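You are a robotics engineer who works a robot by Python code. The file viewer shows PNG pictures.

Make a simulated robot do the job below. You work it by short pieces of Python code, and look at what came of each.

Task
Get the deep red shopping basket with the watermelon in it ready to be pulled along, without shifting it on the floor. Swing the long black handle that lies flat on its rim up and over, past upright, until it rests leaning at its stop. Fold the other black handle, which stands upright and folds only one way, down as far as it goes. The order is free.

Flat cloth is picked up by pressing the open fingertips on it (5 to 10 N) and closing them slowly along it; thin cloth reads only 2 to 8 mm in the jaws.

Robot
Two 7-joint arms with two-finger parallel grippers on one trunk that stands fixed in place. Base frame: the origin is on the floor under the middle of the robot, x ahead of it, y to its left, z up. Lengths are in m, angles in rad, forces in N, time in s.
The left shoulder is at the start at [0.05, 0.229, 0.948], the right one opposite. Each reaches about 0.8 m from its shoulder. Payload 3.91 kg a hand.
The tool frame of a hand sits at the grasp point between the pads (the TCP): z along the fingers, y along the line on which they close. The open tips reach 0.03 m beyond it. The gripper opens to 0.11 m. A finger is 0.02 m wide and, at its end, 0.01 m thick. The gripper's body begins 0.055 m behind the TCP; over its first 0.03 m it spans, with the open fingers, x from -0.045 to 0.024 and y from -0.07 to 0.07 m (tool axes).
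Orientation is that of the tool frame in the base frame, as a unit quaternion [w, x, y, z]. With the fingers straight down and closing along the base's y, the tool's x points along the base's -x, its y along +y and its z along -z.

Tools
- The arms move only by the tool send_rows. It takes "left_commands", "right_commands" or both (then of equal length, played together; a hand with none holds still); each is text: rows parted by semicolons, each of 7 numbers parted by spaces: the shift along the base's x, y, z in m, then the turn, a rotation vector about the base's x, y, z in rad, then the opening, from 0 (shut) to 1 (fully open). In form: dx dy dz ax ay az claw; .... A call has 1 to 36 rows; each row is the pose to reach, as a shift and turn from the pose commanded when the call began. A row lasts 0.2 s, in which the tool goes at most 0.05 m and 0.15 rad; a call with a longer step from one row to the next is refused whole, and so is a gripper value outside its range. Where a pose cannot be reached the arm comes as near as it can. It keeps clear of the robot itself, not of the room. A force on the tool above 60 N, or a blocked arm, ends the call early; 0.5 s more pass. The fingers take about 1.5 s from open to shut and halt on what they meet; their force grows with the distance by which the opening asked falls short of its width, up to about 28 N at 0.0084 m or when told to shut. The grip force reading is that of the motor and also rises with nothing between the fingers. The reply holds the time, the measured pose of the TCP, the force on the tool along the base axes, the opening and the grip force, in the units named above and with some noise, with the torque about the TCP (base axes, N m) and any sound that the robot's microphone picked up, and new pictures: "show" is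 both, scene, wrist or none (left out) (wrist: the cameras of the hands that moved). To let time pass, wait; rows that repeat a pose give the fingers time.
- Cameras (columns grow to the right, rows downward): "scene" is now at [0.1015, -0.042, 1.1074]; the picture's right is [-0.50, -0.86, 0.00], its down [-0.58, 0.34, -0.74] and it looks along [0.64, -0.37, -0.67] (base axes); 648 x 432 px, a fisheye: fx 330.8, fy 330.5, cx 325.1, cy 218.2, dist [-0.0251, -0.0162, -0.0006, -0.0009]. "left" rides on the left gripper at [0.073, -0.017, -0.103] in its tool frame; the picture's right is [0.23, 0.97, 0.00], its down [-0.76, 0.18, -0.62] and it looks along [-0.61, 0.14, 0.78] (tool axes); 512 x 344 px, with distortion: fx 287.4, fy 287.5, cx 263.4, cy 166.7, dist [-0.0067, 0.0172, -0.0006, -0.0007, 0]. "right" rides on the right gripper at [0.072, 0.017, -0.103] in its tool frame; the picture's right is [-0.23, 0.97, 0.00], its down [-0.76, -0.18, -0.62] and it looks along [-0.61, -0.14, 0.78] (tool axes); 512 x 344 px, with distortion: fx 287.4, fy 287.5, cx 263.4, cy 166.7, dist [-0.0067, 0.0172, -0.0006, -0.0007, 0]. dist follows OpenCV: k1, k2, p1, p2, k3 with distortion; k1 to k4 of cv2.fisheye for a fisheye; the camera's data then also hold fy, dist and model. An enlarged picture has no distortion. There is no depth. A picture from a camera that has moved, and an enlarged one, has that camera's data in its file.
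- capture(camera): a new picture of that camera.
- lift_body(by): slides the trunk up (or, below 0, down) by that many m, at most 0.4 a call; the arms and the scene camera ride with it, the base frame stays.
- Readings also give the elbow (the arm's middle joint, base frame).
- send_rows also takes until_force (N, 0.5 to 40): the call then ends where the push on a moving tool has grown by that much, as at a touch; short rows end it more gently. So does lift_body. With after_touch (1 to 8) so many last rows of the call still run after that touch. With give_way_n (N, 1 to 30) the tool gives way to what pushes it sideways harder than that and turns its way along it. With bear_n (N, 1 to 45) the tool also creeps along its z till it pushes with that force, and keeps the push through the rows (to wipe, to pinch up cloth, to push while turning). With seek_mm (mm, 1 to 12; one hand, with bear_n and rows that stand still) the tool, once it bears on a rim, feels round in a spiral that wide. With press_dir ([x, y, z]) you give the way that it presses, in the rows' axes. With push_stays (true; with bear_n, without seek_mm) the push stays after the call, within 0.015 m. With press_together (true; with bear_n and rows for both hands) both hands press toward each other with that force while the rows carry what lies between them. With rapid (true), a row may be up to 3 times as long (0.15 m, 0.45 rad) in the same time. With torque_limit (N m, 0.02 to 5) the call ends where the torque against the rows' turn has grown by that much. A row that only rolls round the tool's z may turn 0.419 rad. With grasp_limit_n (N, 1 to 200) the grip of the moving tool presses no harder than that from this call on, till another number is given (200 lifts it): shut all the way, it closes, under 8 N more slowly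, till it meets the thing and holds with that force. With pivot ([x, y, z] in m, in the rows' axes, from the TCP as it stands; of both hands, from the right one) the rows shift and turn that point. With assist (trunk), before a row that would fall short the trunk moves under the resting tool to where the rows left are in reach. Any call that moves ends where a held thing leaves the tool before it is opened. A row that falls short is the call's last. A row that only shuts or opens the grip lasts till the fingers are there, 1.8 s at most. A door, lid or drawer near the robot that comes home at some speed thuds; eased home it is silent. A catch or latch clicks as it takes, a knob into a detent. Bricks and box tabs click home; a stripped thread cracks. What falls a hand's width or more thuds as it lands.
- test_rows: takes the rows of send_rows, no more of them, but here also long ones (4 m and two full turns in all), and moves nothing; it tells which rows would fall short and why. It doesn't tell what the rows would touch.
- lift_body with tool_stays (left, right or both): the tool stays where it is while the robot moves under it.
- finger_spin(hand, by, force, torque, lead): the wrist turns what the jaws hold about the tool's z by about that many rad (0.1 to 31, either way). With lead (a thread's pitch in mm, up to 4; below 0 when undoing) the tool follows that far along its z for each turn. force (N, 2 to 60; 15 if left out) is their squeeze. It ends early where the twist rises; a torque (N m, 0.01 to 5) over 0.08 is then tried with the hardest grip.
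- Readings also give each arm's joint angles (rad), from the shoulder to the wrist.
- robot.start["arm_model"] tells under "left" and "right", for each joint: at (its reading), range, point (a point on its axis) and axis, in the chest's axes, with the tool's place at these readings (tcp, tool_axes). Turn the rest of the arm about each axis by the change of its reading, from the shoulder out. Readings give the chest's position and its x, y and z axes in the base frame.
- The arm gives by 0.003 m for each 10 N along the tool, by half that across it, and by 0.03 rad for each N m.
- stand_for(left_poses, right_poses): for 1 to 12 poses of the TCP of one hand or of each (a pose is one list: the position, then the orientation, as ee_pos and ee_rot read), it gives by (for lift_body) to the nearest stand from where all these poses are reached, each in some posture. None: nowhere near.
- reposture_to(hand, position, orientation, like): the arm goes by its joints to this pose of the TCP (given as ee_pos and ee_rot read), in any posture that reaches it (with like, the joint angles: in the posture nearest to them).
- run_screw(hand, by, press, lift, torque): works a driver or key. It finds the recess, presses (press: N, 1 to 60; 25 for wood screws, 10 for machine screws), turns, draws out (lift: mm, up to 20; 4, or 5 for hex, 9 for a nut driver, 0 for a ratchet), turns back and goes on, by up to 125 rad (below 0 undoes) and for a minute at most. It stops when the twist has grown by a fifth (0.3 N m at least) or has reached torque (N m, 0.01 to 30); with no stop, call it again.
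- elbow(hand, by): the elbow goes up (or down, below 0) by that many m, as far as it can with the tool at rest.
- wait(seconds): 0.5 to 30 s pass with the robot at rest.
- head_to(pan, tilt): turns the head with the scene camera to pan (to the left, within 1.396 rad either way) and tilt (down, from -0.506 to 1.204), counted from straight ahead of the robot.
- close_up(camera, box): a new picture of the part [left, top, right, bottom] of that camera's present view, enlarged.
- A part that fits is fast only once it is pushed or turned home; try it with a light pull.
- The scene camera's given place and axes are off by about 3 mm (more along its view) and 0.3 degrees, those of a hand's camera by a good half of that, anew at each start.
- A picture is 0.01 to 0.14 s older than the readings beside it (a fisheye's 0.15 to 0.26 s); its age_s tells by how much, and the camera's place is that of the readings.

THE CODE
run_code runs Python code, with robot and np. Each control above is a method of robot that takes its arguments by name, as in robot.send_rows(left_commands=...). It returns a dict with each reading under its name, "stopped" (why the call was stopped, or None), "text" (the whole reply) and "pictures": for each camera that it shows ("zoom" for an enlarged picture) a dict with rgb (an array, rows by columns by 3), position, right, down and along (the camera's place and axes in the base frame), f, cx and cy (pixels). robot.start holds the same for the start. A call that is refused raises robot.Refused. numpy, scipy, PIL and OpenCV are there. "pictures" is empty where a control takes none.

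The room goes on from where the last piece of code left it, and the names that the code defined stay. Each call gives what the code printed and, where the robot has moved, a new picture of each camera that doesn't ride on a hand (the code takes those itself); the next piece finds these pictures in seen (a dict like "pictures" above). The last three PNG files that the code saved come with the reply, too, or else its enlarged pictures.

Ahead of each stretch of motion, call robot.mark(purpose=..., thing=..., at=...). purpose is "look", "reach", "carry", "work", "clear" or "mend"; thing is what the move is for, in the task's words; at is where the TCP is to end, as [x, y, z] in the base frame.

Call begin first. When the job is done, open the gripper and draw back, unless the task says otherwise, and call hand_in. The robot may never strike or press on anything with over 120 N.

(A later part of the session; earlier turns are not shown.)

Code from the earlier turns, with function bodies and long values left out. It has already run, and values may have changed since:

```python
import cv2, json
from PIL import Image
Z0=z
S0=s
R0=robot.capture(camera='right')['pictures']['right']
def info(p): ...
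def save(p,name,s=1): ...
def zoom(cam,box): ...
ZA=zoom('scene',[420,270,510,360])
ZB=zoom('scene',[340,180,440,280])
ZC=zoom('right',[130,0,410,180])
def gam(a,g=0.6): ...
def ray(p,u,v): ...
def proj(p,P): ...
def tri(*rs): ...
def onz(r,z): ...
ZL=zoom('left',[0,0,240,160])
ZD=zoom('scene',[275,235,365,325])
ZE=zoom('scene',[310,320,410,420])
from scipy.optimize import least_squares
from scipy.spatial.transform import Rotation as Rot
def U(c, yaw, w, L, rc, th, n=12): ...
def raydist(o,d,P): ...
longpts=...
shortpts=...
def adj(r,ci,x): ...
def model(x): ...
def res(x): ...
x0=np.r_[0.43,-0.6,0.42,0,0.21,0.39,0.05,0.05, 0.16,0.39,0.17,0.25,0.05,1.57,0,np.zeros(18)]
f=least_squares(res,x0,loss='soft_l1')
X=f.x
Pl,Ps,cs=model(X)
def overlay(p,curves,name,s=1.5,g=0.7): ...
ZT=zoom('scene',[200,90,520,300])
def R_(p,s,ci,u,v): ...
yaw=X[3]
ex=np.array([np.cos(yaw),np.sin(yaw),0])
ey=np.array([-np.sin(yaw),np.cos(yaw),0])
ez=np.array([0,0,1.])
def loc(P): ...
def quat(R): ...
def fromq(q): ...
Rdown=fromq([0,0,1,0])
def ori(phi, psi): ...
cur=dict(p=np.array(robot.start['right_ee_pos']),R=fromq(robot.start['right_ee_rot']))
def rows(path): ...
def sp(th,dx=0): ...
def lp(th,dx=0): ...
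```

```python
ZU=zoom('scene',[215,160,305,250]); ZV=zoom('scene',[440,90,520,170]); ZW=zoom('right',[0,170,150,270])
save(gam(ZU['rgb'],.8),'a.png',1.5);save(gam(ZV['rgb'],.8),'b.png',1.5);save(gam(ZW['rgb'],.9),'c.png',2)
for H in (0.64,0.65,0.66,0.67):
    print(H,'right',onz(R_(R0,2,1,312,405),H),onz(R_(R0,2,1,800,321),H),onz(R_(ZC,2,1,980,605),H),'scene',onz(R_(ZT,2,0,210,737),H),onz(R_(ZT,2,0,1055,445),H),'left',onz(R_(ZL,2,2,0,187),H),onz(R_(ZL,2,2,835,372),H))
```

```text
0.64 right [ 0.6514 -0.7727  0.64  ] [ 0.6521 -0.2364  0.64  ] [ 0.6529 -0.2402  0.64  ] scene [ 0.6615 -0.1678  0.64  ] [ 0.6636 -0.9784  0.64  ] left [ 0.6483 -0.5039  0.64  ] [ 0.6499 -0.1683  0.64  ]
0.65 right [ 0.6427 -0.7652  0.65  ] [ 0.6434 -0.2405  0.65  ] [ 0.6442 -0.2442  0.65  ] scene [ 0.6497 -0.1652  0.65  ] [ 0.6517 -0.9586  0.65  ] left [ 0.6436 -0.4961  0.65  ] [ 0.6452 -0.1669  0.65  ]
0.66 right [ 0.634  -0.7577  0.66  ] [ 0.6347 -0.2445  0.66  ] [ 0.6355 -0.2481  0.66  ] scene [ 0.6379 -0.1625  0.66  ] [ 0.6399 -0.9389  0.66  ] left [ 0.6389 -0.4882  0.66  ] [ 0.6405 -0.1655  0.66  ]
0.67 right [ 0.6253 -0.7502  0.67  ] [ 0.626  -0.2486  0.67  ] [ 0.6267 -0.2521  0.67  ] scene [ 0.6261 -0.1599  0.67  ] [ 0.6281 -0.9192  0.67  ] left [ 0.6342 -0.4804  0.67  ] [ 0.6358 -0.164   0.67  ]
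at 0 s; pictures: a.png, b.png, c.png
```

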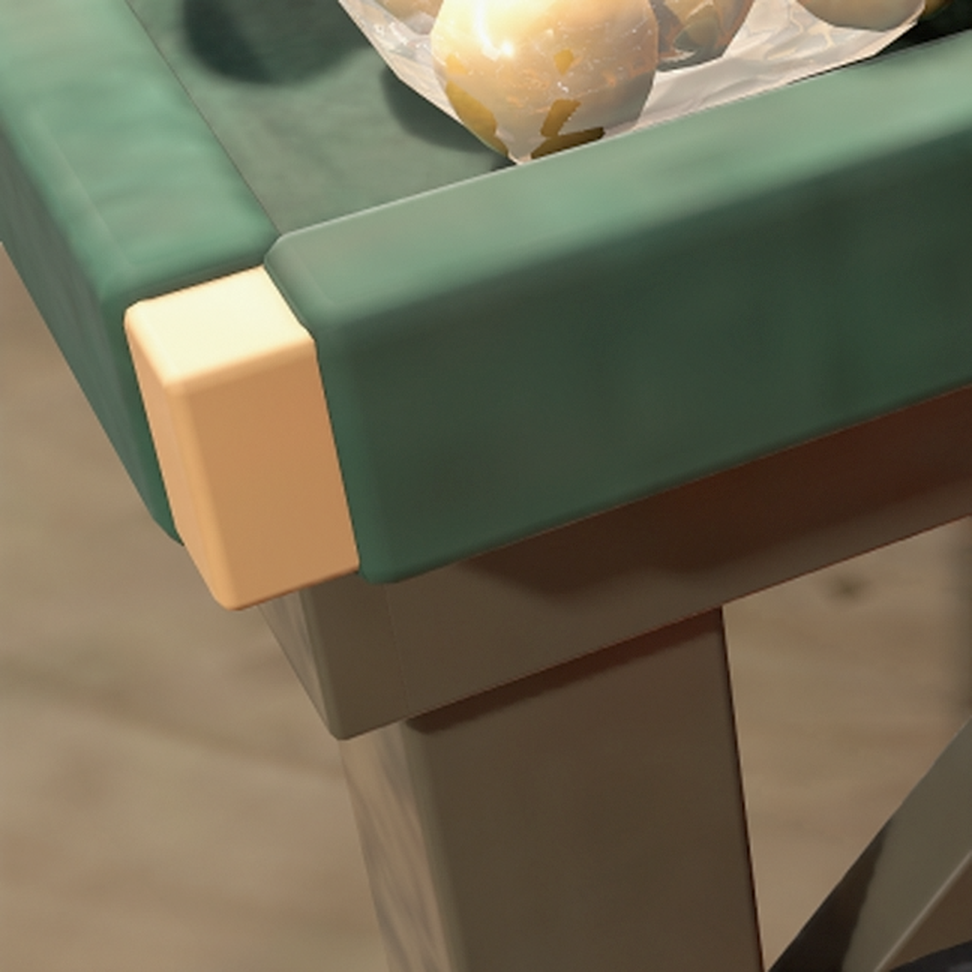

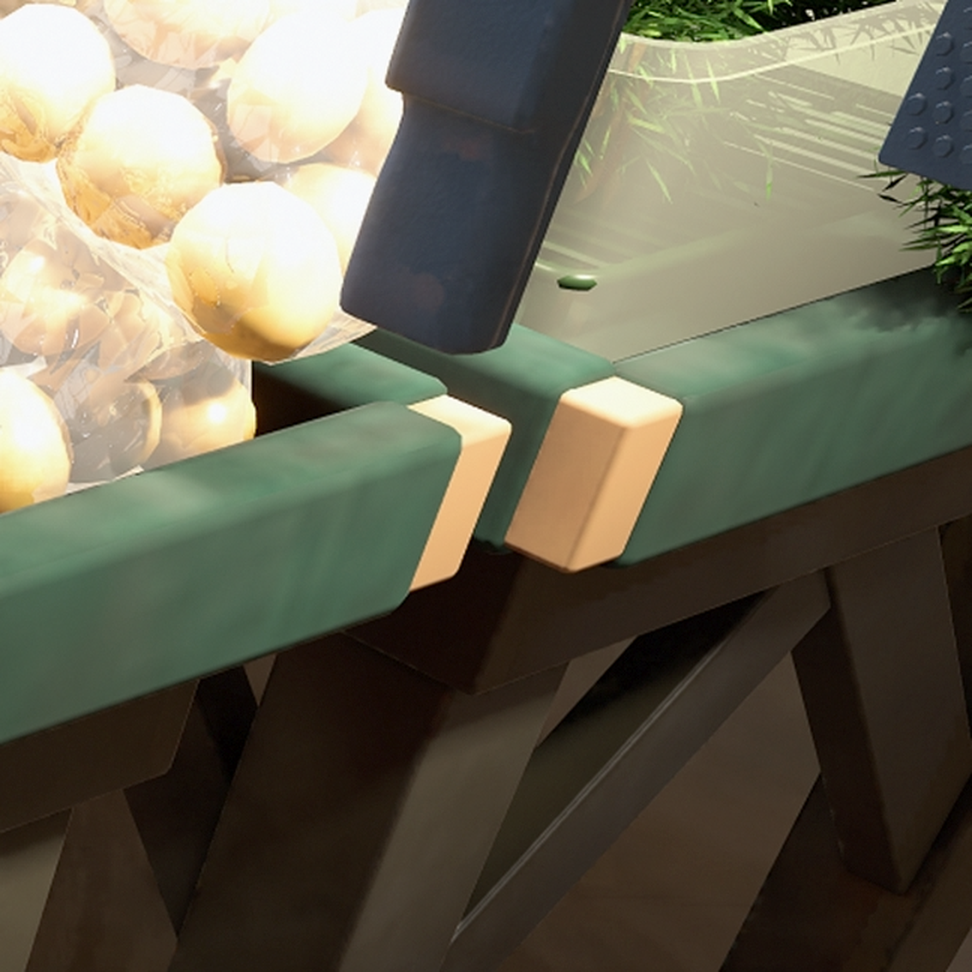

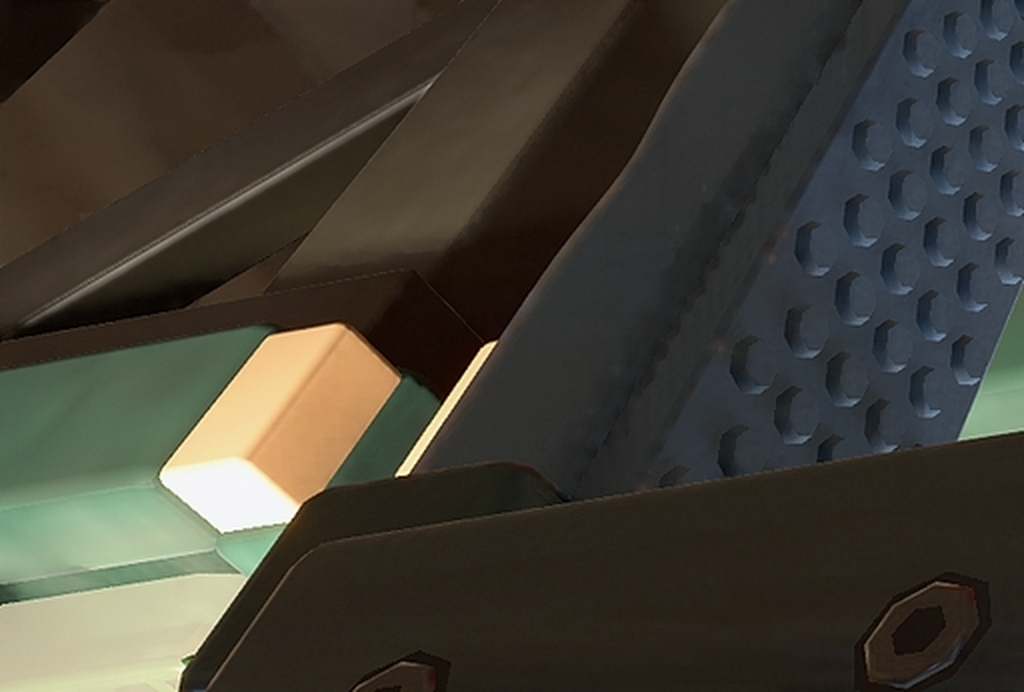

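```python
ties=[[(ZU,1.5,0,a),(ZL,2,2,b)] for a,b in [((126,308),(886,517)),((178,387),(895,457)),((230,609),(909,394)),((358,568),(845,380))]]
ties+=[[(ZV,1.5,0,a),(ZW,2,1,b)] for a,b in [((628,428),(240,460)),((682,403),(161,474)),((614,377),(221,534)),((570,572),(343,323)),((506,542),(401,375))]]
ties+=[[(ZD,1.5,0,(415,478)),(ZC,2,1,(769,350)),(ZL,2,2,(702,67))],[(ZB,1.5,0,(635,590)),(ZC,2,1,(331,423))],[(ZD,1.5,0,(733,348)),(ZC,2,1,(663,368))]]
floor=[[(ZT,2,0,(293,1139)),(ZL,2,2,(937,166))],[(ZD,1.5,0,(207,886)),(ZL,2,2,(838,144))]]
def tri2(rs):
    A=np.zeros((3,3));b=np.zeros(3)
    for o,d in rs:
        M=np.eye(3)-np.outer(d,d);A+=M;b+=M@o
    return np.linalg.solve(A,b)
def res2(x,show=False):
    R=list(res(x))
    for k,t in enumerate(ties+floor):
        rs=[adj(ray(p,uv[0]/s,uv[1]/s),ci,x) for p,s,ci,uv in t]; P=tri2(rs)
        for o,d in rs: R+=list(np.cross(P-o,d)/0.001)
        if k>=len(ties): R.append(P[2]/0.006)
        if show: print(P.round(4),[round(np.linalg.norm(np.cross(P-o,d)),4) for o,d in rs])
    return np.array(R)
f=least_squares(res2,X,loss='soft_l1');X=f.x;res2(X,True)
print(X[:14].round(4),X[15:].round(4))
Pl,Ps,cs=model(X);yaw=X[3];ex=np.array([np.cos(yaw),np.sin(yaw),0]);ey=np.array([-np.sin(yaw),np.cos(yaw),0])
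print(cs,Pl[[0,12,13,-1]])
AM=robot.start['arm_model']['right']
def fk(q,chest=np.array([0.0005,0,0.9474])):
    R=Rot.identity();t=np.zeros(3);pts=[]
    for i in range(7):
        p=np.array(AM['point'][i]);a=np.array(AM['axis'][i]);a=a/np.linalg.norm(a)
        pts.append(R.apply(p)+t+chest)
        Ri=Rot.from_rotvec(a*(q[i]-AM['at'][i]));ti=p-Ri.apply(p)
        t=R.apply(ti)+t;R=R*Ri
    return R.apply(AM['tcp'])+t+chest,R*Rot.from_matrix(np.array(AM['tool_axes']).T),np.array(pts)
for dx in (-.02,-.06):
  for phi,psi in ((45,0),(45,15),(55,15),(45,25),(55,25)):
    R=ori(phi,psi); a=R.apply([0,0,1])
    path=[(sp(90,dx)-a*0.09,R,.5)]+[(sp(t,dx)-a*0.018,R,.2) for t in range(90,201,15)]
    print('short',dx,phi,psi,robot.test_rows(right_commands=rows(path))['text'])
  for phi,psi in ((0,15),(15,0),(15,15),(15,25)):
    R=ori(phi,psi); a=R.apply([0,0,1])
    path=[(lp(2,dx)-a*0.15,R,.5),(lp(2,dx)-a*0.09,R,.5)]+[(lp(t,dx)-a*0.018,ori(phi+(35-phi)*t/135,psi),.2) for t in range(2,145,15)]
    print('long',dx,phi,psi,robot.test_rows(right_commands=rows(path))['text'])
```

```text
[ 0.6701 -0.1315  0.7194] [np.float64(0.0001), np.float64(0.0001)]
[ 0.6435 -0.1322  0.717 ] [np.float64(0.0009), np.float64(0.0009)]
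[ 0.6432 -0.1331  0.6601] [np.float64(0.0005), np.float64(0.0005)]
[ 0.6436 -0.1606  0.6592] [np.float64(0.0006), np.float64(0.0006)]
[ 0.6177 -1.0031  0.7218] [np.float64(0.0001), np.float64(0.0001)]
[ 0.6107 -1.0188  0.7299] [np.float64(0.0003), np.float64(0.0003)]
[ 0.6434 -1.0278  0.7263] [np.float64(0.0002), np.float64(0.0002)]
[ 0.6167 -1.0024  0.6676] [np.float64(0.0001), np.float64(0.0001)]
[ 0.6412 -0.9971  0.6704] [np.float64(0.0001), np.float64(0.0001)]
[ 0.6083 -0.2977  0.3713] [np.float64(0.0011), np.float64(0.0012), np.float64(0.0006)]
[ 0.5894 -0.6299  0.3756] [np.float64(0.0004), np.float64(0.0004)]
[ 0.5827 -0.3792  0.4084] [np.float64(0.0027), np.float64(0.0027)]
[ 0.7361 -0.1861  0.0077] [np.float64(0.0002), np.float64(0.0002)]
[ 0.7417 -0.2744 -0.0053] [np.float64(0.0006), np.float64(0.0006)]
[ 0.4274 -0.5856  0.4568 -0.0526  0.1955  0.3743  0.0632  0.0362  0.1603
  0.424   0.1595  0.2372  0.0491  1.5699] [ 0.0013  0.0009  0.0055 -0.0067 -0.004   0.0013 -0.0009  0.0002 -0.0006
 -0.0004  0.0029  0.0013  0.0004 -0.0005 -0.0005  0.0012 -0.0021 -0.0005]
[ 0.43580247 -0.42557401  0.42395903] [[ 0.23217447 -0.57532624  0.45684912]
 [ 0.31494047 -0.2051234   0.47039537]
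 [ 0.57915812 -0.21904254  0.47039537]
 [ 0.62256896 -0.59589244  0.45684912]]
short -0.02 45 0 right hand would fall short: row 5, 6, 7, 8, 9 (row 5: joint 1 at its end (1 is at the shoulder); short by 0.032 m and 0.0 rad; the last pose is in reach with the trunk moved by -0.1 m; with assist the robot looks for a place from which the rows are in reach)
short -0.02 45 15 right hand would fall short: row 6, 7, 8, 9 (row 6: joint 1 at its end (1 is at the shoulder); short by 0.061 m and 0.0 rad; another posture of the arm reaches the last pose; with assist the robot looks for a place from which the rows are in reach)
short -0.02 55 15 right hand would fall short: row 5, 6, 7, 8, 9 (row 5: joint 1, 2 at its end (1 is at the shoulder); short by 0.053 m and 0.0 rad; the last pose is in reach with the trunk moved by -0.1 m; with assist the robot looks for a place from which the rows are in reach)
short -0.02 45 25 right hand would fall short: row 6, 7, 8, 9 (row 6: joint 1 at its end (1 is at the shoulder); short by 0.055 m and 0.0 rad; another posture of the arm reaches the last pose; with assist the robot looks for a place from which the rows are in reach)
short -0.02 55 25 right hand would fall short: row 5, 6, 7, 8, 9 (row 5: joint 1 at its end (1 is at the shoulder); short by 0.049 m and 0.0 rad; another posture of the arm reaches the last pose; with assist the robot looks for a place from which the rows are in reach)
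long -0.02 0 15 right hand would fall short: row 1, 2, 3, 4, 12 (row 1: joint 1, 2 at its end (1 is at the shoulder); short by 0.004 m and 0.0 rad; another posture of the arm reaches the last pose; with assist the robot looks for a place from which the rows are in reach)
long -0.02 15 0 right hand would fall short: row 1, 2, 3, 4, 5, 12 (row 1: joint 1, 2 at its end (1 is at the shoulder); short by 0.078 m and 0.052 rad; no clear posture reaches the last pose from here; it does with the tool turned by [-0.384, -0.279, 0.209] rad about the base axes; with assist the robot looks for a place from which the rows are in reach)
long -0.02 15 15 right hand would fall short: row 1, 2, 3, 4, 5, 12 (row 1: joint 1, 2 at its end (1 is at the shoulder); short by 0.065 m and 0.052 rad; another posture of the arm reaches the last pose; with assist the robot looks for a place from which the rows are in reach)
long -0.02 15 25 right hand would fall short: row 1, 2, 3, 4, 5 (row 1: joint 1, 2 at its end (1 is at the shoulder); short by 0.072 m and 0.07 rad; another posture of the arm reaches the last pose; with assist the robot looks for a place from which the rows are in reach)
short -0.06 45 0 right hand would fall short: row 6, 7, 8, 9 (row 6: joint 1 at its end (1 is at the shoulder); short by 0.063 m and 0.0 rad; another posture of the arm reaches the last pose; with assist the robot looks for a place from which the rows are in reach)
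short -0.06 45 15 right hand would fall short: row 6, 7, 8, 9 (row 6: joint 1 at its end (1 is at the shoulder); short by 0.042 m and 0.0 rad; another posture of the arm reaches the last pose; with assist the robot looks for a place from which the rows are in reach)
short -0.06 55 15 right hand would fall short: row 5, 6, 7, 8, 9 (row 5: joint 1 at its end (1 is at the shoulder); short by 0.035 m and 0.0 rad; another posture of the arm reaches the last pose; with assist the robot looks for a place from which the rows are in reach)
short -0.06 45 25 right hand would fall short: row 6, 7, 8, 9 (row 6: joint 1 at its end (1 is at the shoulder); short by 0.035 m and 0.0 rad; another posture of the arm reaches the last pose; with assist the robot looks for a place from which the rows are in reach)
short -0.06 55 25 right hand would fall short: row 5, 6, 7, 8, 9 (row 5: joint 1 at its end (1 is at the shoulder); short by 0.029 m and 0.0 rad; another posture of the arm reaches the last pose; with assist the robot looks for a place from which the rows are in reach)
long -0.06 0 15 right hand would fall short: row 2, 3, 4 (row 2: joint 1, 2 at its end (1 is at the shoulder); short by 0.062 m and 0.0 rad; another posture of the arm reaches the last pose; with assist the robot looks for a place from which the rows are in reach)
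long -0.06 15 0 right hand would fall short: row 1, 2, 3, 4, 5, 12 (row 1: joint 1, 2 at its end (1 is at the shoulder); short by 0.067 m and 0.052 rad; another posture of the arm reaches the last pose; with assist the robot looks for a place from which the rows are in reach)
long -0.06 15 15 right hand would fall short: row 1, 2, 3, 4, 5 (row 1: joint 1, 2 at its end (1 is at the shoulder); short by 0.063 m and 0.052 rad; another posture of the arm reaches the last pose; with assist the robot looks for a place from which the rows are in reach)
long -0.06 15 25 right hand would fall short: row 1, 2, 3, 4, 5 (row 1: joint 4 at its end (1 is at the shoulder); short by 0.181 m and 0.192 rad; another posture of the arm reaches the last pose; with assist the robot looks for a place from which the rows are in reach)
at 0 s; pictures: scene
```

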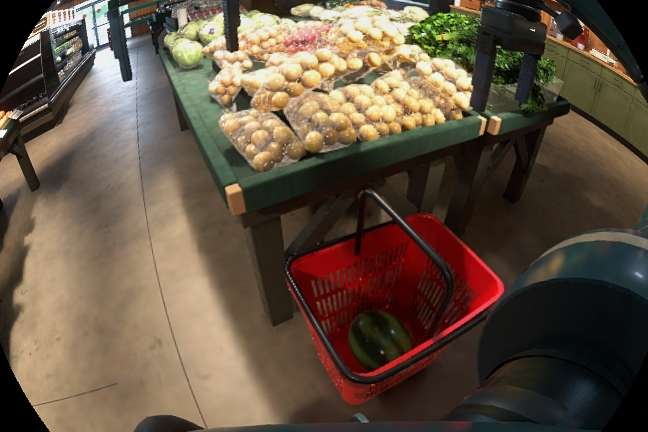

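```python
rng=np.array(AM['range']);q0=np.array(robot.start['right_joint angles'])
PT=np.array(AM['point']);AX=np.array(AM['axis']);AX/=np.linalg.norm(AX,axis=1)[:,None];AT=np.array(AM['at']);TA=Rot.from_matrix(np.array(AM['tool_axes']).T).as_matrix()
def fk(q,dz=0):
    ch=np.array([0.0005,0,0.9474+dz]);R=np.eye(3);t=np.zeros(3);pts=[]
    for i in range(7):
        pts.append(R@PT[i]+t+ch);Ri=cv2.Rodrigues(AX[i]*(q[i]-AT[i]))[0]
        t=R@(PT[i]-Ri@PT[i])+t;R=R@Ri
    return R@np.array(AM['tcp'])+t+ch,R@TA,np.array(pts)
def ik(p,R,qs,dz=0,w=0.004):
    Rm=R.as_matrix()
    def r(q):
        P,M,_=fk(q,dz); m=np.minimum(q-rng[:,0],rng[:,1]-q)
        return np.r_[P-p,0.3*cv2.Rodrigues(M@Rm.T)[0].ravel(),w*(q-qs),0.01*np.maximum(0,0.3-m)]
    f=least_squares(r,np.clip(qs,rng[:,0]+.011,rng[:,1]-.011),bounds=(rng[:,0]+.01,rng[:,1]-.01),diff_step=1e-4,max_nfev=60)
    return f.x,np.linalg.norm(f.fun[:6])
np.set_printoptions(precision=3,suppress=True,linewidth=150)
dx=-.03
R=ori(45,15); a=R.apply([0,0,1])
path=[(sp(90,dx)-a*0.09,R,.5)]+[(sp(t,dx)-a*0.018,R,.2) for t in range(90,201,15)]
R=ori(10,15); a=R.apply([0,0,1])
path+=[(lp(2,dx)-a*0.09,R,.5)]+[(lp(t,dx)-a*0.018,ori(10+25*t/135,15),.2) for t in range(2,145,15)]
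for qs in (np.array([0.3,1.1,0.3,1.5,2.0,-1.5,0.3]),):
    q=qs
    for p,R,g in path:
        q,e=ik(p,R,q);print(p,q,round(e,4),fk(q)[2][[3,5]].ravel())
for k in (range(0,8),range(9,19)):
    print(robot.stand_for(right_poses=[list(path[i][0])+quat(path[i][1]) for i in k])['text'])
```

```text
[ 0.386 -0.361  0.723] [ 1.384  1.077 -1.715  2.216  0.761 -1.997  1.044] 0.0007 [ 0.211 -0.493  0.914  0.344 -0.23   0.852]
[ 0.402 -0.411  0.673] [ 1.359  1.147 -1.833  2.075  0.644 -1.773  0.988] 0.0 [ 0.191 -0.504  0.912  0.36  -0.279  0.803]
[ 0.399 -0.473  0.665] [ 1.357  1.29  -1.855  2.016  0.585 -1.61   0.876] 0.0 [ 0.151 -0.522  0.92   0.356 -0.341  0.795]
[ 0.396 -0.53   0.642] [ 1.323  1.366 -1.886  1.895  0.536 -1.422  0.815] 0.0 [ 0.128 -0.529  0.921  0.353 -0.398  0.771]
[ 0.393 -0.579  0.604] [ 1.259  1.366 -1.927  1.722  0.5   -1.228  0.816] 0.0 [ 0.126 -0.529  0.916  0.351 -0.447  0.734]
[ 0.391 -0.617  0.555] [ 1.161  1.293 -1.965  1.506  0.474 -1.043  0.875] 0.0 [ 0.142 -0.522  0.899  0.349 -0.484  0.685]
[ 0.39  -0.64   0.498] [ 1.027  1.159 -1.986  1.25   0.46  -0.876  0.966] 0.0 [ 0.167 -0.506  0.868  0.347 -0.508  0.627]
[ 0.389 -0.648  0.436] [ 0.87   0.974 -1.983  0.941  0.472 -0.725  1.044] 0.0001 [ 0.19  -0.475  0.819  0.347 -0.516  0.566]
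[ 0.39  -0.64   0.375] [ 0.69   0.709 -1.949  0.49   0.563 -0.55   1.018] 0.0002 [ 0.202 -0.417  0.752  0.347 -0.508  0.505]
[ 0.395 -0.194  0.556] [ 1.09   0.766 -1.736  1.97   0.74  -1.395  1.416] 0.0001 [ 0.259 -0.43   0.835  0.347 -0.16   0.736]
[ 0.413 -0.207  0.487] [ 1.     0.702 -1.777  1.736  0.67  -1.227  1.374] 0.0 [ 0.258 -0.414  0.809  0.365 -0.172  0.668]
[ 0.412 -0.223  0.583] [ 1.161  0.825 -1.719  1.98   0.804 -1.44   1.331] 0.0 [ 0.256 -0.443  0.855  0.365 -0.179  0.762]
[ 0.41  -0.264  0.672] [ 1.322  0.987 -1.636  2.139  0.967 -1.59   1.217] 0.0 [ 0.232 -0.477  0.9    0.363 -0.211  0.849]
[ 0.406 -0.326  0.748] [ 1.464  1.184 -1.545  2.198  1.108 -1.686  1.009] 0.0 [ 0.185 -0.509  0.933  0.36  -0.264  0.922]
[ 0.402 -0.405  0.804] [ 1.578  1.381 -1.48   2.151  1.175 -1.728  0.72 ] 0.0 [ 0.128 -0.53   0.95   0.357 -0.336  0.975]
[ 0.397 -0.497  0.839] [ 1.629  1.534 -1.434  2.009  1.158 -1.705  0.4  ] 0.0 [ 0.082 -0.538  0.952  0.352 -0.419  1.006]
[ 0.392 -0.594  0.848] [ 1.632  1.62  -1.426  1.792  1.106 -1.594  0.107] 0.0 [ 0.055 -0.54   0.95   0.348 -0.508  1.012]
[ 0.387 -0.69   0.832] [ 1.602  1.635 -1.461  1.511  1.074 -1.397 -0.133] 0.0 [ 0.051 -0.54   0.95   0.343 -0.596  0.991]
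[ 0.382 -0.779  0.791] [ 1.529  1.567 -1.533  1.155  1.119 -1.128 -0.332] 0.0001 [ 0.072 -0.539  0.947  0.339 -0.677  0.946]
[ 0.379 -0.854  0.729] [ 1.317  1.359 -1.542  0.617  1.356 -0.818 -0.615] 0.0002 [ 0.133 -0.528  0.927  0.335 -0.745  0.879]
by: -0.1
by: 0.0
at 0 s; pictures: scene
```

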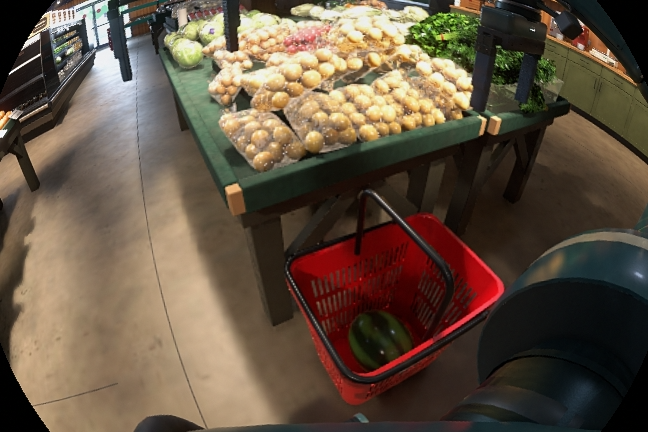

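```python
for i in range(0,9):
    print(i,robot.stand_for(right_poses=[list(path[i][0])+quat(path[i][1])])['text'])
R1=ori(35,15);a=R1.apply([0,0,1]);p1=sp(90,dx)-a*0.085
q1,e=ik(p1,R1,np.array([1.2,1.1,-1.5,2.1,.8,-1.8,1.0]));print(p1,q1,e)
for t in np.linspace(0,1,11):
    P,M,pts=fk(q0+(q1-q0)*t);print(P,M[:,2],pts[3],pts[5])
```

```text
0 by: 0.0
1 by: 0.0
2 by: 0.0
3 by: 0.0
4 by: 0.0
5 by: 0.0
6 by: -0.1
7 by: -0.1
8 by: -0.1
[ 0.386 -0.376  0.728] [ 1.348  1.218 -1.579  2.237  0.843 -1.843  0.959] 6.875730346761865e-05
[ 0.321 -0.443  1.   ] [-0. -0. -1.] [ 0.054 -0.514  1.07 ] [ 0.321 -0.443  1.19 ]
[ 0.316 -0.47   0.959] [-0.033 -0.043 -0.999] [ 0.046 -0.524  1.046] [ 0.322 -0.462  1.149]
[ 0.312 -0.487  0.918] [-0.069 -0.084 -0.994] [ 0.044 -0.531  1.021] [ 0.326 -0.471  1.106]
[ 0.313 -0.494  0.877] [-0.102 -0.128 -0.987] [ 0.047 -0.536  0.996] [ 0.332 -0.47   1.064]
[ 0.316 -0.492  0.839] [-0.123 -0.179 -0.976] [ 0.055 -0.539  0.973] [ 0.34  -0.458  1.024]
[ 0.324 -0.482  0.805] [-0.127 -0.24  -0.962] [ 0.068 -0.539  0.953] [ 0.348 -0.436  0.988]
[ 0.334 -0.466  0.777] [-0.107 -0.309 -0.945] [ 0.084 -0.538  0.936] [ 0.355 -0.407  0.957]
[ 0.347 -0.446  0.756] [-0.061 -0.383 -0.922] [ 0.105 -0.534  0.924] [ 0.359 -0.373  0.931]
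[ 0.361 -0.423  0.741] [ 0.013 -0.456 -0.89 ] [ 0.127 -0.529  0.917] [ 0.358 -0.337  0.91 ]
[ 0.374 -0.4    0.732] [ 0.111 -0.519 -0.847] [ 0.15  -0.522  0.915] [ 0.353 -0.301  0.893]
[ 0.386 -0.376  0.728] [ 0.229 -0.567 -0.791] [ 0.173 -0.513  0.919] [ 0.343 -0.268  0.879]
at 0 s; pictures: scene
```

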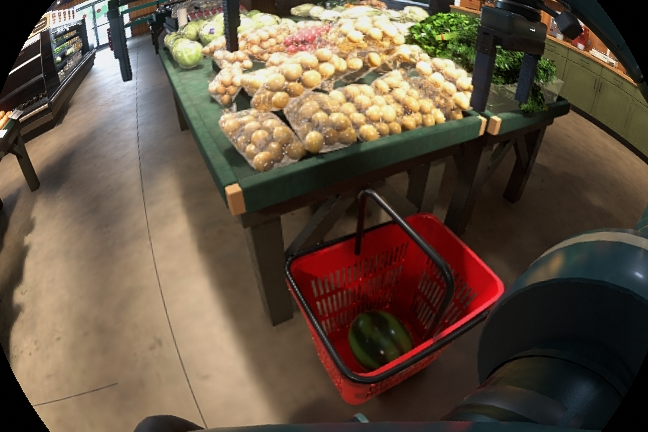

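```python
robot.mark(purpose='reach',thing='upright black handle',at=[float(v) for v in sp(90,dx)-a*0.018])
r=robot.reposture_to(hand='right',position=[float(v) for v in p1],orientation=[float(v) for v in quat(R1)],like=[float(v) for v in q1])
print(r['text'])
cur=dict(p=p1.copy(),R=R1)
W1=robot.capture(camera='right')['pictures']['right']
overlay(W1,[Pl,Ps],'a.png',2)
```

```text
clock: 3.6
left_ee_pos: [0.4741, -0.0777, 1.0603]
left_ee_rot: [0.001, 0.0, 1.0, -0.001]
left_ft_force: [0.4, -0.4, 0.2]
left_moment: [0.01, 0.0, 0.02]
left_opening: 0.1102
left_grasp_force: 0.0
left_joint angles: [2.19, -0.323, -1.569, 0.422, -1.122, 2.011, -2.292]
left_elbow: [0.2813, 0.1129, 1.115]
right_ee_pos: [0.3857, -0.3759, 0.7285]
right_ee_rot: [0.116, -0.015, 0.946, -0.302]
right_ft_force: [0.7, -0.2, -0.5]
right_moment: [0.02, 0.01, 0.02]
right_opening: 0.11
right_grasp_force: 0.0
right_joint angles: [1.283, 1.215, -1.508, 2.236, 0.827, -1.861, 0.944]
right_elbow: [0.1714, -0.5158, 0.9131]
trunk travel left (down, up): [-0.168, 0.335]
chest position: [0.0005, -0.0001, 0.9474]
chest axes: [[1.0, 0.0, 0.0], [0.0, 1.0, 0.0], [0.0, 0.0, 1.0]]
head pan, tilt: [-0.525, 0.735]
at 4 s; pictures: scene, a.png
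```

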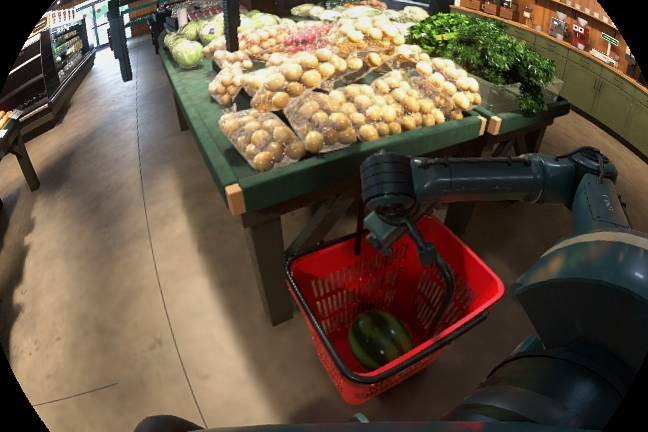

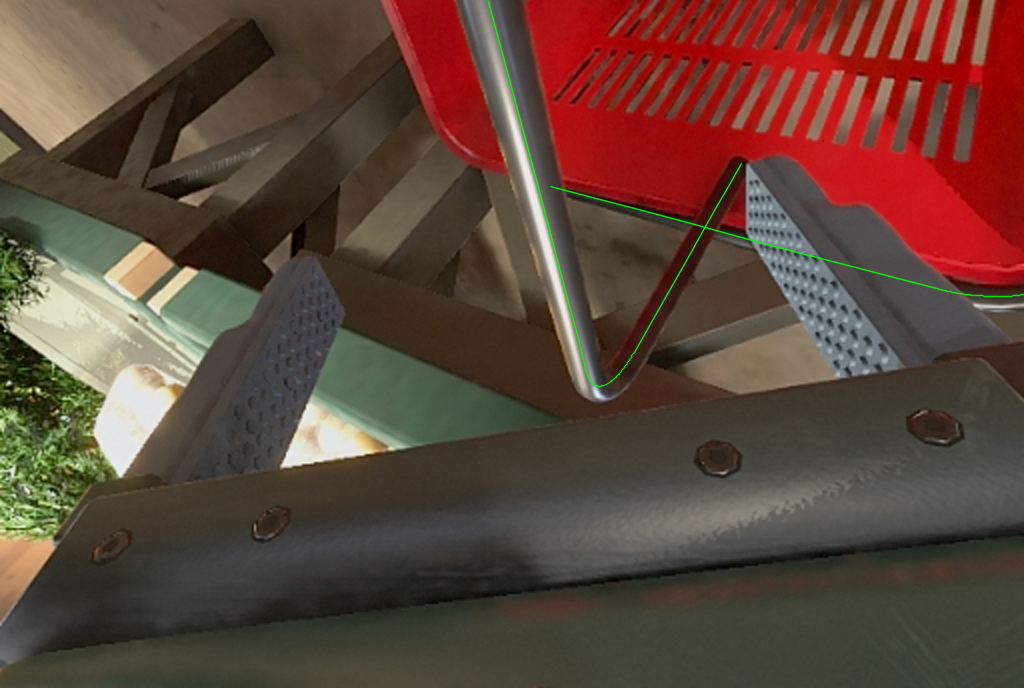

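```python
W1a=zoom('right',[200,0,512,210]); save(gam(W1a['rgb']),'a.png',2.5)
ZH=zoom('scene',[455,280,515,340]); save(gam(ZH['rgb']),'b.png',1.5)
def spath(ths,d=0.018,g=0):
    out=[]
    for t in ths:
        R=ori(35+10*np.clip((t-90)/90,0,1),15);out.append((sp(t,dx)-R.apply([0,0,1])*d,R,g))
    return out
print(robot.test_rows(right_commands=rows(spath(range(90,201,5))))['text'])
```

```text
every row is in reach
at 4 s; pictures: scene, a.png, b.png
```

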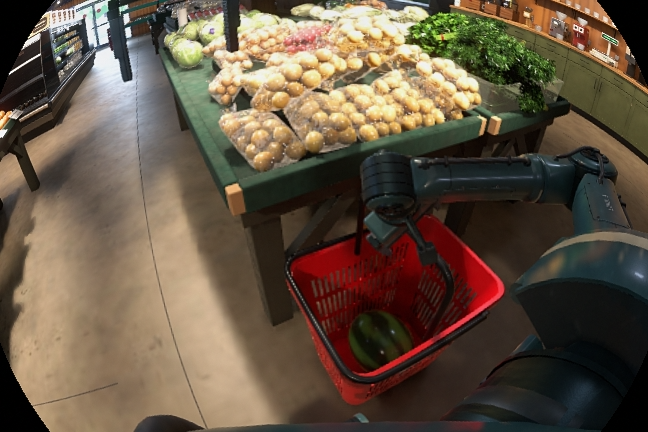

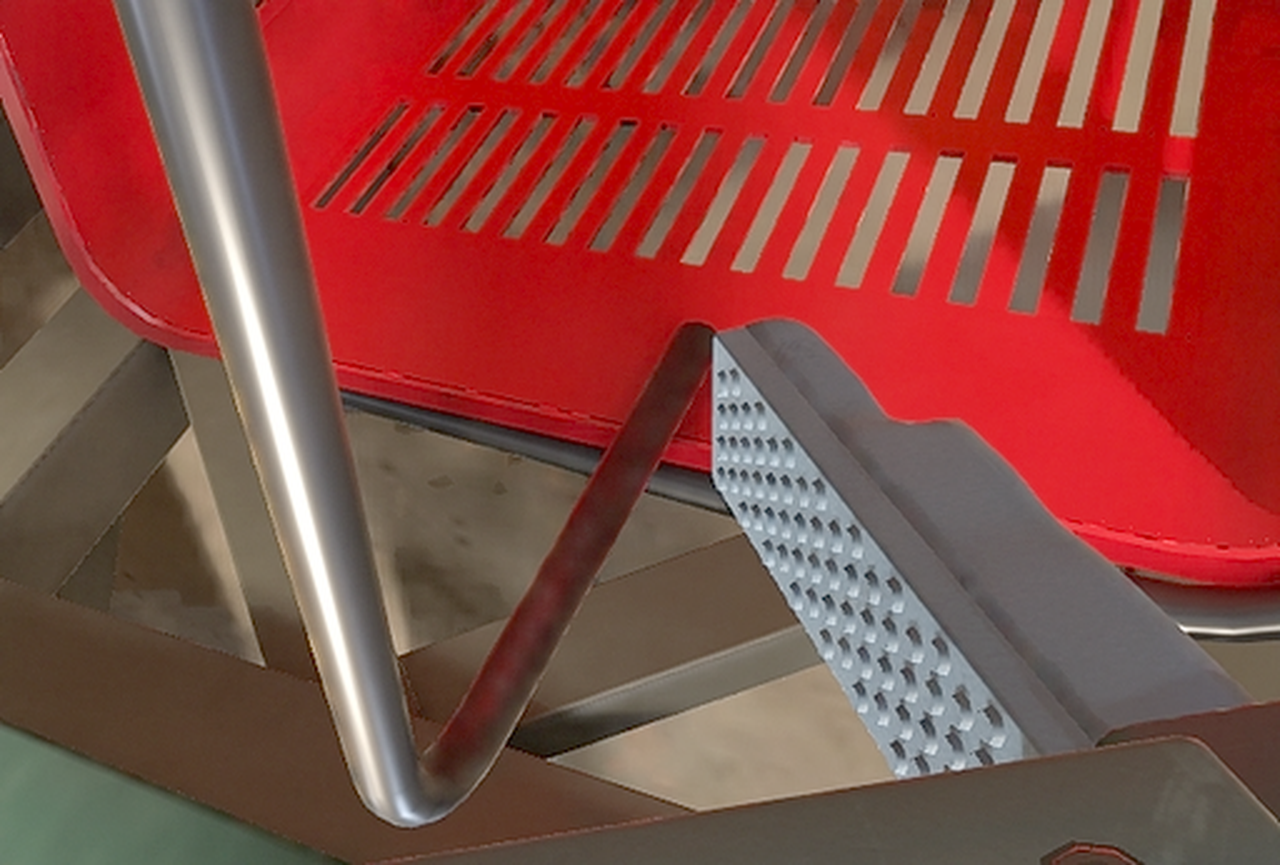

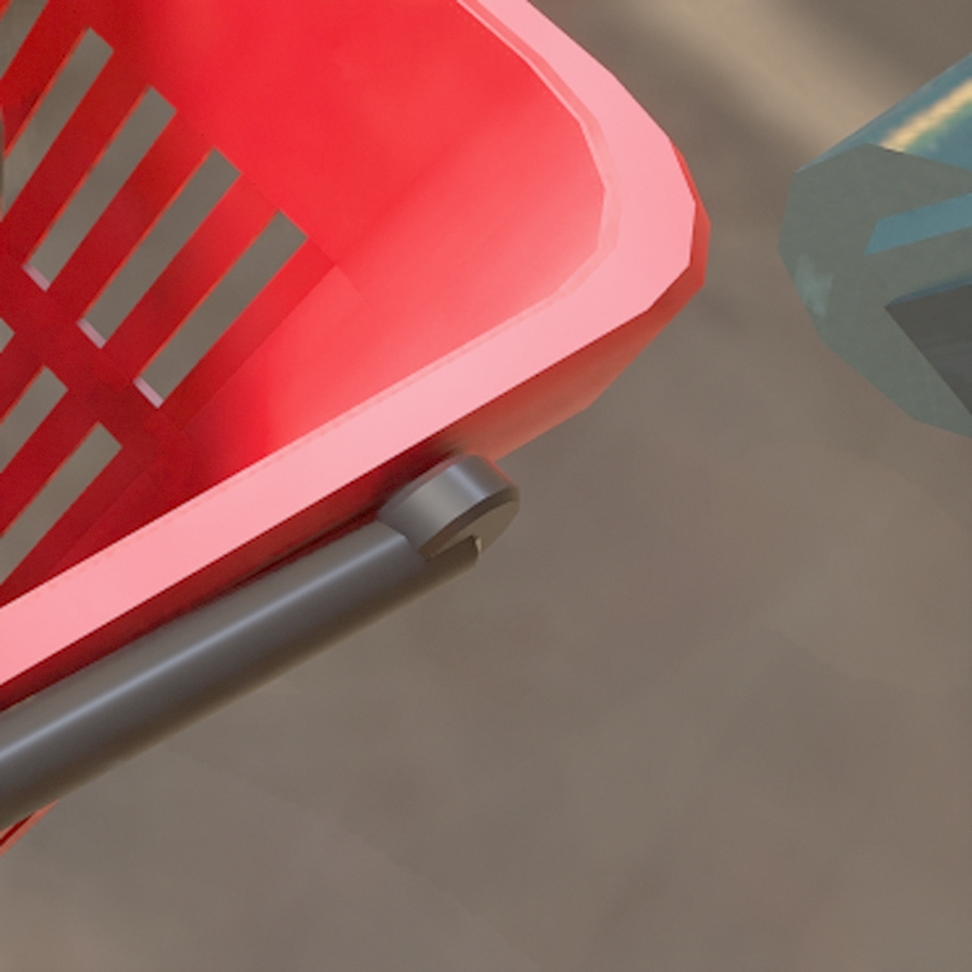

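```python
def rayx(p,s,ci,uv,x):
    o,d=ray(p,(uv[0]+.5)/s-.5,(uv[1]+.5)/s-.5); a=x[15+6*ci:21+6*ci]
    M=np.stack([p['right'],p['down'],p['along']],1)
    return o+M@a[:3],Rot.from_rotvec(M@a[3:]).apply(d)
shortpts+=[(W1a,2.5,1,[(187,5),(240,200),(290,400),(342,600),(385,760),(410,797),(450,770),(520,650),(600,500),(680,355)])]
longpts+=[(W1a,2.5,1,[(1250,613)]),(ZH,1.5,0,[(0,769),(200,660),(380,560)])]
ties[9].append((W1a,2.5,1,(1152,332)));ties[10].append((W1a,2.5,1,(321,207)));ties.pop(11)
ends=[(ZC,2,1,(377,508),0,-1),(ZH,1.5,0,(455,519),0,0),(ZB,1.5,0,(160,700),1,-1),(ZA,1.5,0,(88,625),1,0),(ZL,2,2,(415,-3),1,-1),(W1a,2.5,1,(695,332),1,-1)]
def res3(x):
    Pl,Ps,cs=model(x);R=[]
    for pts,P in((longpts,Pl),(shortpts,Ps)):
        for p,s,ci,l in pts:
            for uv in l: R.append(raydist(*rayx(p,s,ci,uv,x),P)/0.001)
    for p,s,ci,uv,h,i in ends:
        o,d=rayx(p,s,ci,uv,x); R+=list(np.cross((Pl,Ps)[h][i]-o,d)/0.002)
    for k,t in enumerate(ties+floor):
        rs=[rayx(p,s,ci,uv,x) for p,s,ci,uv in t]; P=tri2(rs)
        for o,d in rs: R+=list(np.cross(P-o,d)/0.001)
        if k>=len(ties): R.append(P[2]/0.006)
    for ci in range(3):
        a=x[15+6*ci:21+6*ci];k=1 if ci==0 else .6
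        R+=list(a[:3]/(np.array([.003,.003,.006])*k))+list(a[3:]/(0.005*k))
    R.append(x[14])
    return np.array(R)
f=least_squares(res3,X,loss='soft_l1',x_scale=0.01);X=f.x
np.set_printoptions(precision=4)
print(X[:14],X[15:],np.abs(f.fun).mean())
print('sd',np.sqrt(np.diag(np.linalg.inv(f.jac.T@f.jac)))[:14].round(4))
Pl,Ps,cs=model(X);yaw=X[3];ex=np.array([np.cos(yaw),np.sin(yaw),0]);ey=np.array([-np.sin(yaw),np.cos(yaw),0])
print(cs,sp(90,dx),Pl[[0,12,13,-1]])
print('short radius',[raydist(*rayx(W1a,2.5,1,uv,X),Ps) for uv in ((118,5),(256,5))])
print('long radius',[raydist(*rayx(ZH,1.5,0,uv,X),Pl) for uv in ((0,712),(0,826))])
```

```text
[ 0.4282 -0.5875  0.4546 -0.0534  0.1966  0.3761  0.0653  0.0403  0.16    0.4211  0.1598  0.2388  0.048   1.5626] [-0.0011 -0.0025 -0.0028  0.0093  0.0012 -0.0041 -0.0003 -0.0006 -0.0009  0.0009  0.0001 -0.0012 -0.0005  0.0003  0.0007 -0.0034 -0.0003  0.0005] 0.44911970069958257
sd [0.0023 0.0026 0.0026 0.0035 0.001  0.0025 0.0019 0.0065 0.0021 0.003  0.001  0.0029 0.0027 0.0057]
[ 0.4368 -0.4278  0.4211] [ 0.4068 -0.4262  0.6599] [[ 0.2319 -0.577   0.4546]
 [ 0.3173 -0.2053  0.4697]
 [ 0.5793 -0.2193  0.4697]
 [ 0.6245 -0.598   0.4546]]
short radius [np.float64(-0.008734638245691389), np.float64(0.008725062781430095)]
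long radius [np.float64(-0.008109439747541894), np.float64(0.008534941776511797)]
at 4 s; pictures: none, as the robot has not moved
```

```python
def R_(p,s,ci,u,v): return rayx(p,s,ci,(u,v),X)
for H in (0.455,0.46,0.465):
    print('H',H)
    print(' -y end inner: scene',loc(onz(R_(ZH,1.5,0,500,41),H)),'right',loc(onz(R_(ZC,2,1,128,250),H)),loc(onz(R_(W1a,2.5,1,50,160),H)))
    print(' far inner: scene',loc(onz(R_(ZB,1.5,0,400,478),H)),'right',loc(onz(R_(ZC,2,1,500,467),H)),loc(onz(R_(W1a,2.5,1,500,395),H)),'left',loc(onz(R_(ZL,2,2,560,97),H)))
    print(' near inner',loc(onz(R_(ZH,1.5,0,300,434),H)),'outer',loc(onz(R_(ZH,1.5,0,300,515),H)))
    print(' +y inner right',loc(onz(R_(ZC,2,1,920,150),H)),'left',loc(onz(R_(ZL,2,2,796,40),H)))
dx=-0.015
for pe in (55,65,72):
  for ps in (5,10):
    def spath(ths,d=0.02,g=0):
        out=[]
        for t in ths:
            R=ori(35+(pe-35)*np.clip((t-90)/85,0,1),ps);out.append((sp(t,dx)-R.apply([0,0,1])*d,R,g))
        return out
    print(pe,ps,robot.test_rows(right_commands=rows(spath(range(90,201,5))))['text'])
    p,R,g=spath([180])[0];q,e=ik(p,R,np.array([0.87,0.974,-1.983,0.941,0.472,-0.725,1.044]));print(q,e,fk(q)[2][[3,5,6]].ravel())
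```

```text
H 0.455
 -y end inner: scene [-0.1177 -0.2688  0.455 ] right [-0.0103 -0.2662  0.455 ] [ 0.1002 -0.2694  0.455 ]
 far inner: scene [ 0.1816 -0.0978  0.455 ] right [ 0.1796 -0.0661  0.455 ] [ 0.1774 -0.0653  0.455 ] left [0.178  0.0891 0.455 ]
 near inner [-0.1699 -0.1469  0.455 ] outer [-0.1832 -0.1322  0.455 ]
 +y inner right [0.015  0.2092 0.455 ] left [0.1166 0.2048 0.455 ]
H 0.46
 -y end inner: scene [-0.1195 -0.2639  0.46  ] right [-0.0117 -0.2641  0.46  ] [ 0.0965 -0.2637  0.46  ]
 far inner: scene [ 0.1775 -0.0942  0.46  ] right [ 0.1768 -0.0656  0.46  ] [ 0.1724 -0.0626  0.46  ] left [0.1764 0.0908 0.46  ]
 near inner [-0.1713 -0.143   0.46  ] outer [-0.1845 -0.1284  0.46  ]
 +y inner right [0.0135 0.2075 0.46  ] left [0.1153 0.2056 0.46  ]
H 0.465
 -y end inner: scene [-0.1213 -0.2591  0.465 ] right [-0.013  -0.2621  0.465 ] [ 0.0926 -0.2579  0.465 ]
 far inner: scene [ 0.1735 -0.0906  0.465 ] right [ 0.174  -0.0652  0.465 ] [ 0.1675 -0.06    0.465 ] left [0.1747 0.0925 0.465 ]
 near inner [-0.1727 -0.1392  0.465 ] outer [-0.1859 -0.1247  0.465 ]
 +y inner right [0.0119 0.2058 0.465 ] left [0.1142 0.2065 0.465 ]
55 5 right hand would fall short: row 21, 22, 23 (row 21: the arm is stretched; short by 0.02 m and 0.0 rad; the last pose is in reach with the trunk moved by -0.15 m; with assist the robot looks for a place from which the rows are in reach)
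[ 0.8163  0.7192 -1.928   0.5599  0.6674 -0.888   0.8152] 0.00016952344585079848 [ 0.2246 -0.4192  0.7741  0.3998 -0.4933  0.5412  0.4022 -0.5384  0.5098]
55 10 right hand would fall short: row 21, 22, 23 (row 21: the arm is stretched; short by 0.007 m and 0.0 rad; the last pose is in reach with the trunk moved by -0.15 m; with assist the robot looks for a place from which the rows are in reach)
[ 0.8288  0.7813 -1.9791  0.6813  0.5514 -0.8612  0.956 ] 7.844306055480755e-05 [ 0.2169 -0.4343  0.784   0.3816 -0.4943  0.5398  0.3888 -0.5391  0.5087]
65 5 right hand would fall short: row 20, 21, 22, 23 (row 20: the arm is stretched; short by 0.021 m and 0.0 rad; the last pose is in reach with the trunk moved by -0.15 m; with assist the robot looks for a place from which the rows are in reach)
[ 0.7174  0.5235 -1.9166  0.2358  0.5923 -0.9073  0.8354] 0.0017616427892803658 [ 0.2281 -0.3677  0.7335  0.3996 -0.4747  0.5109  0.4018 -0.5245  0.4877]
65 10 right hand would fall short: row 20, 21, 22, 23 (row 20: the arm is stretched; short by 0.008 m and 0.0 rad; the last pose is in reach with the trunk moved by -0.15 m; with assist the robot looks for a place from which the rows are in reach)
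[ 0.7492  0.63   -1.9974  0.4583  0.4919 -0.9353  1.0003] 0.00021326741321823188 [ 0.2223 -0.397   0.7505  0.3825 -0.4763  0.5087  0.3894 -0.5258  0.4858]
72 5 right hand would fall short: row 19, 20, 21, 22, 23 (row 19: the arm is stretched; short by 0.021 m and 0.0 rad; the last pose is in reach with the trunk moved by -0.1 m; with assist the robot looks for a place from which the rows are in reach)
[ 0.6784  0.46   -1.9484  0.15    0.5352 -0.9602  0.893 ] 0.013442963048487222 [ 0.2242 -0.35    0.72    0.3921 -0.4622  0.4972  0.3948 -0.5142  0.4796]
72 10 right hand would fall short: row 19, 20, 21, 22, 23 (row 19: the arm is stretched; short by 0.008 m and 0.0 rad; the last pose is in reach with the trunk moved by -0.15 m; with assist the robot looks for a place from which the rows are in reach)
[ 0.6611  0.4751 -1.9939  0.1726  0.4763 -0.9194  0.9819] 0.0055453896141476975 [ 0.2184 -0.3547  0.7181  0.3795 -0.4657  0.4899  0.3866 -0.5175  0.4728]
at 4 s; pictures: scene
```

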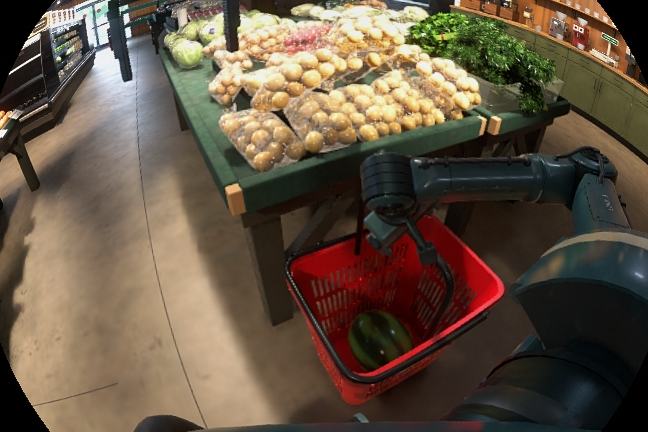

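```python
pe,ps=55,10
from scipy.spatial.transform import Slerp
def line(p0,R0_,g0,p1_,R1_,g1,n,ease=True):
    sl=Slerp([0,1],Rot.concatenate([R0_,R1_]));out=[]
    for i in range(1,n+1):
        t=i/n; s=(t*t*(3-2*t)*.6+.4*t) if ease else t; s=min(s,1)
        out.append((p0+(p1_-p0)*s,sl(s),g0+(g1-g0)*t))
    return out
def go(path,**kw):
    global cur,last
    r=robot.send_rows(right_commands=rows(path),**kw);last=r
    if r['stopped']: cur=dict(p=np.array(r['right_ee_pos']),R=fromq(r['right_ee_rot']))
    else: cur=dict(p=path[-1][0].copy(),R=path[-1][1])
    print('\n'.join(l for l in r['text'].split('\n') if not l.startswith(('left_','chest axes','head','trunk'))));print('stopped:',r['stopped'])
    return r
D=0.021
pg,Rg,_=spath([89.6],D)[0]
path=line(cur['p'],cur['R'],1,pg,Rg,0.33,6)+[(pg,Rg,0)]
robot.mark(purpose='reach',thing='upright black handle',at=[float(v) for v in pg])
r=go(path,grasp_limit_n=12,show='wrist')
overlay(r['pictures']['right'],[Pl,Ps],'a.png',2)
```

```text
clock: 8.5
right_ee_pos: [0.417, -0.415, 0.6788]
right_ee_rot: [0.077, -0.002, 0.95, -0.302]
right_ft_force: [-0.6, 0.0, 0.4]
right_moment: [0.01, 0.03, -0.03]
right_opening: 0.0177
right_grasp_force: 8.8
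right_joint angles: [1.21, 1.175, -1.536, 1.979, 0.798, -1.716, 0.845]
right_elbow: [0.1794, -0.5066, 0.8983]
right joints allow a turn about the tool's z of: [2.269, -4.014]
chest position: [0.0005, -0.0001, 0.9475]
stopped: None
at 9 s; pictures: scene, a.png
```

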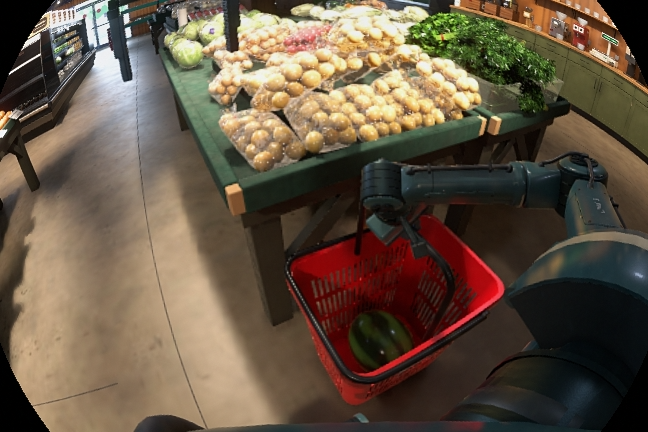

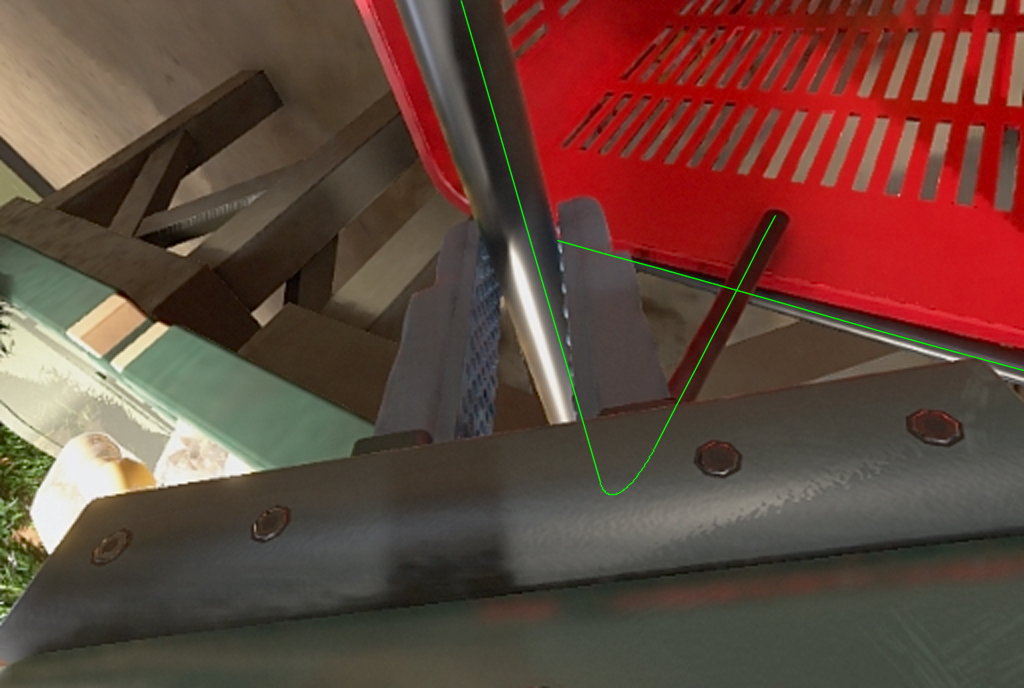

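```python
path=spath(np.arange(93,121,4.5),D)
robot.mark(purpose='work',thing='upright black handle',at=[float(v) for v in spath([180],D)[0][0]])
r=go(path,until_force=6,show='wrist')
print(path[-1][0])
def Ps_at(t): return U(cs,yaw,X[10],X[11],X[12],np.radians(t))
def Pl_at(t): return U(X[:3],yaw,X[4],X[5],X[6],np.radians(t))
def state(r,c,d):
    b=np.array(r['right_ee_pos'])+fromq(r['right_ee_rot']).apply([0,0,d])-c
    t=np.degrees(np.arctan2(b[2],b@ey))%360; er=np.cos(np.radians(t))*ey+np.sin(np.radians(t))*ez; et=np.cross(ex,er);F=np.array(r['right_ft_force'])
    print('theta %.1f radius %.4f  F radial %.1f tang %.1f axial %.1f'%(t,np.hypot(b[2],b@ey),F@er,F@et,F@ex));return t
t=state(r,cs,D)
overlay(r['pictures']['right'],[Pl,Ps_at(t)],'a.png',2)
```

```text
clock: 13.9
right_ee_pos: [0.4134, -0.5314, 0.64]
right_ee_rot: [0.071, -0.007, 0.932, -0.355]
right_ft_force: [-0.3, 3.7, -0.4]
right_moment: [0.19, 0.01, -0.14]
right_opening: 0.0177
right_grasp_force: 11.0
right_joint angles: [1.154, 1.311, -1.621, 1.777, 0.656, -1.457, 0.696]
right_elbow: [0.1407, -0.5217, 0.9052]
right joints allow a turn about the tool's z of: [2.269, -3.84]
chest position: [0.0006, -0.0002, 0.9476]
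stopped: None
[ 0.4125 -0.5322  0.6433]
theta 120.2 radius 0.2354  F radial -2.2 tang -3.0 axial -0.5
at 14 s; pictures: scene, a.png
```

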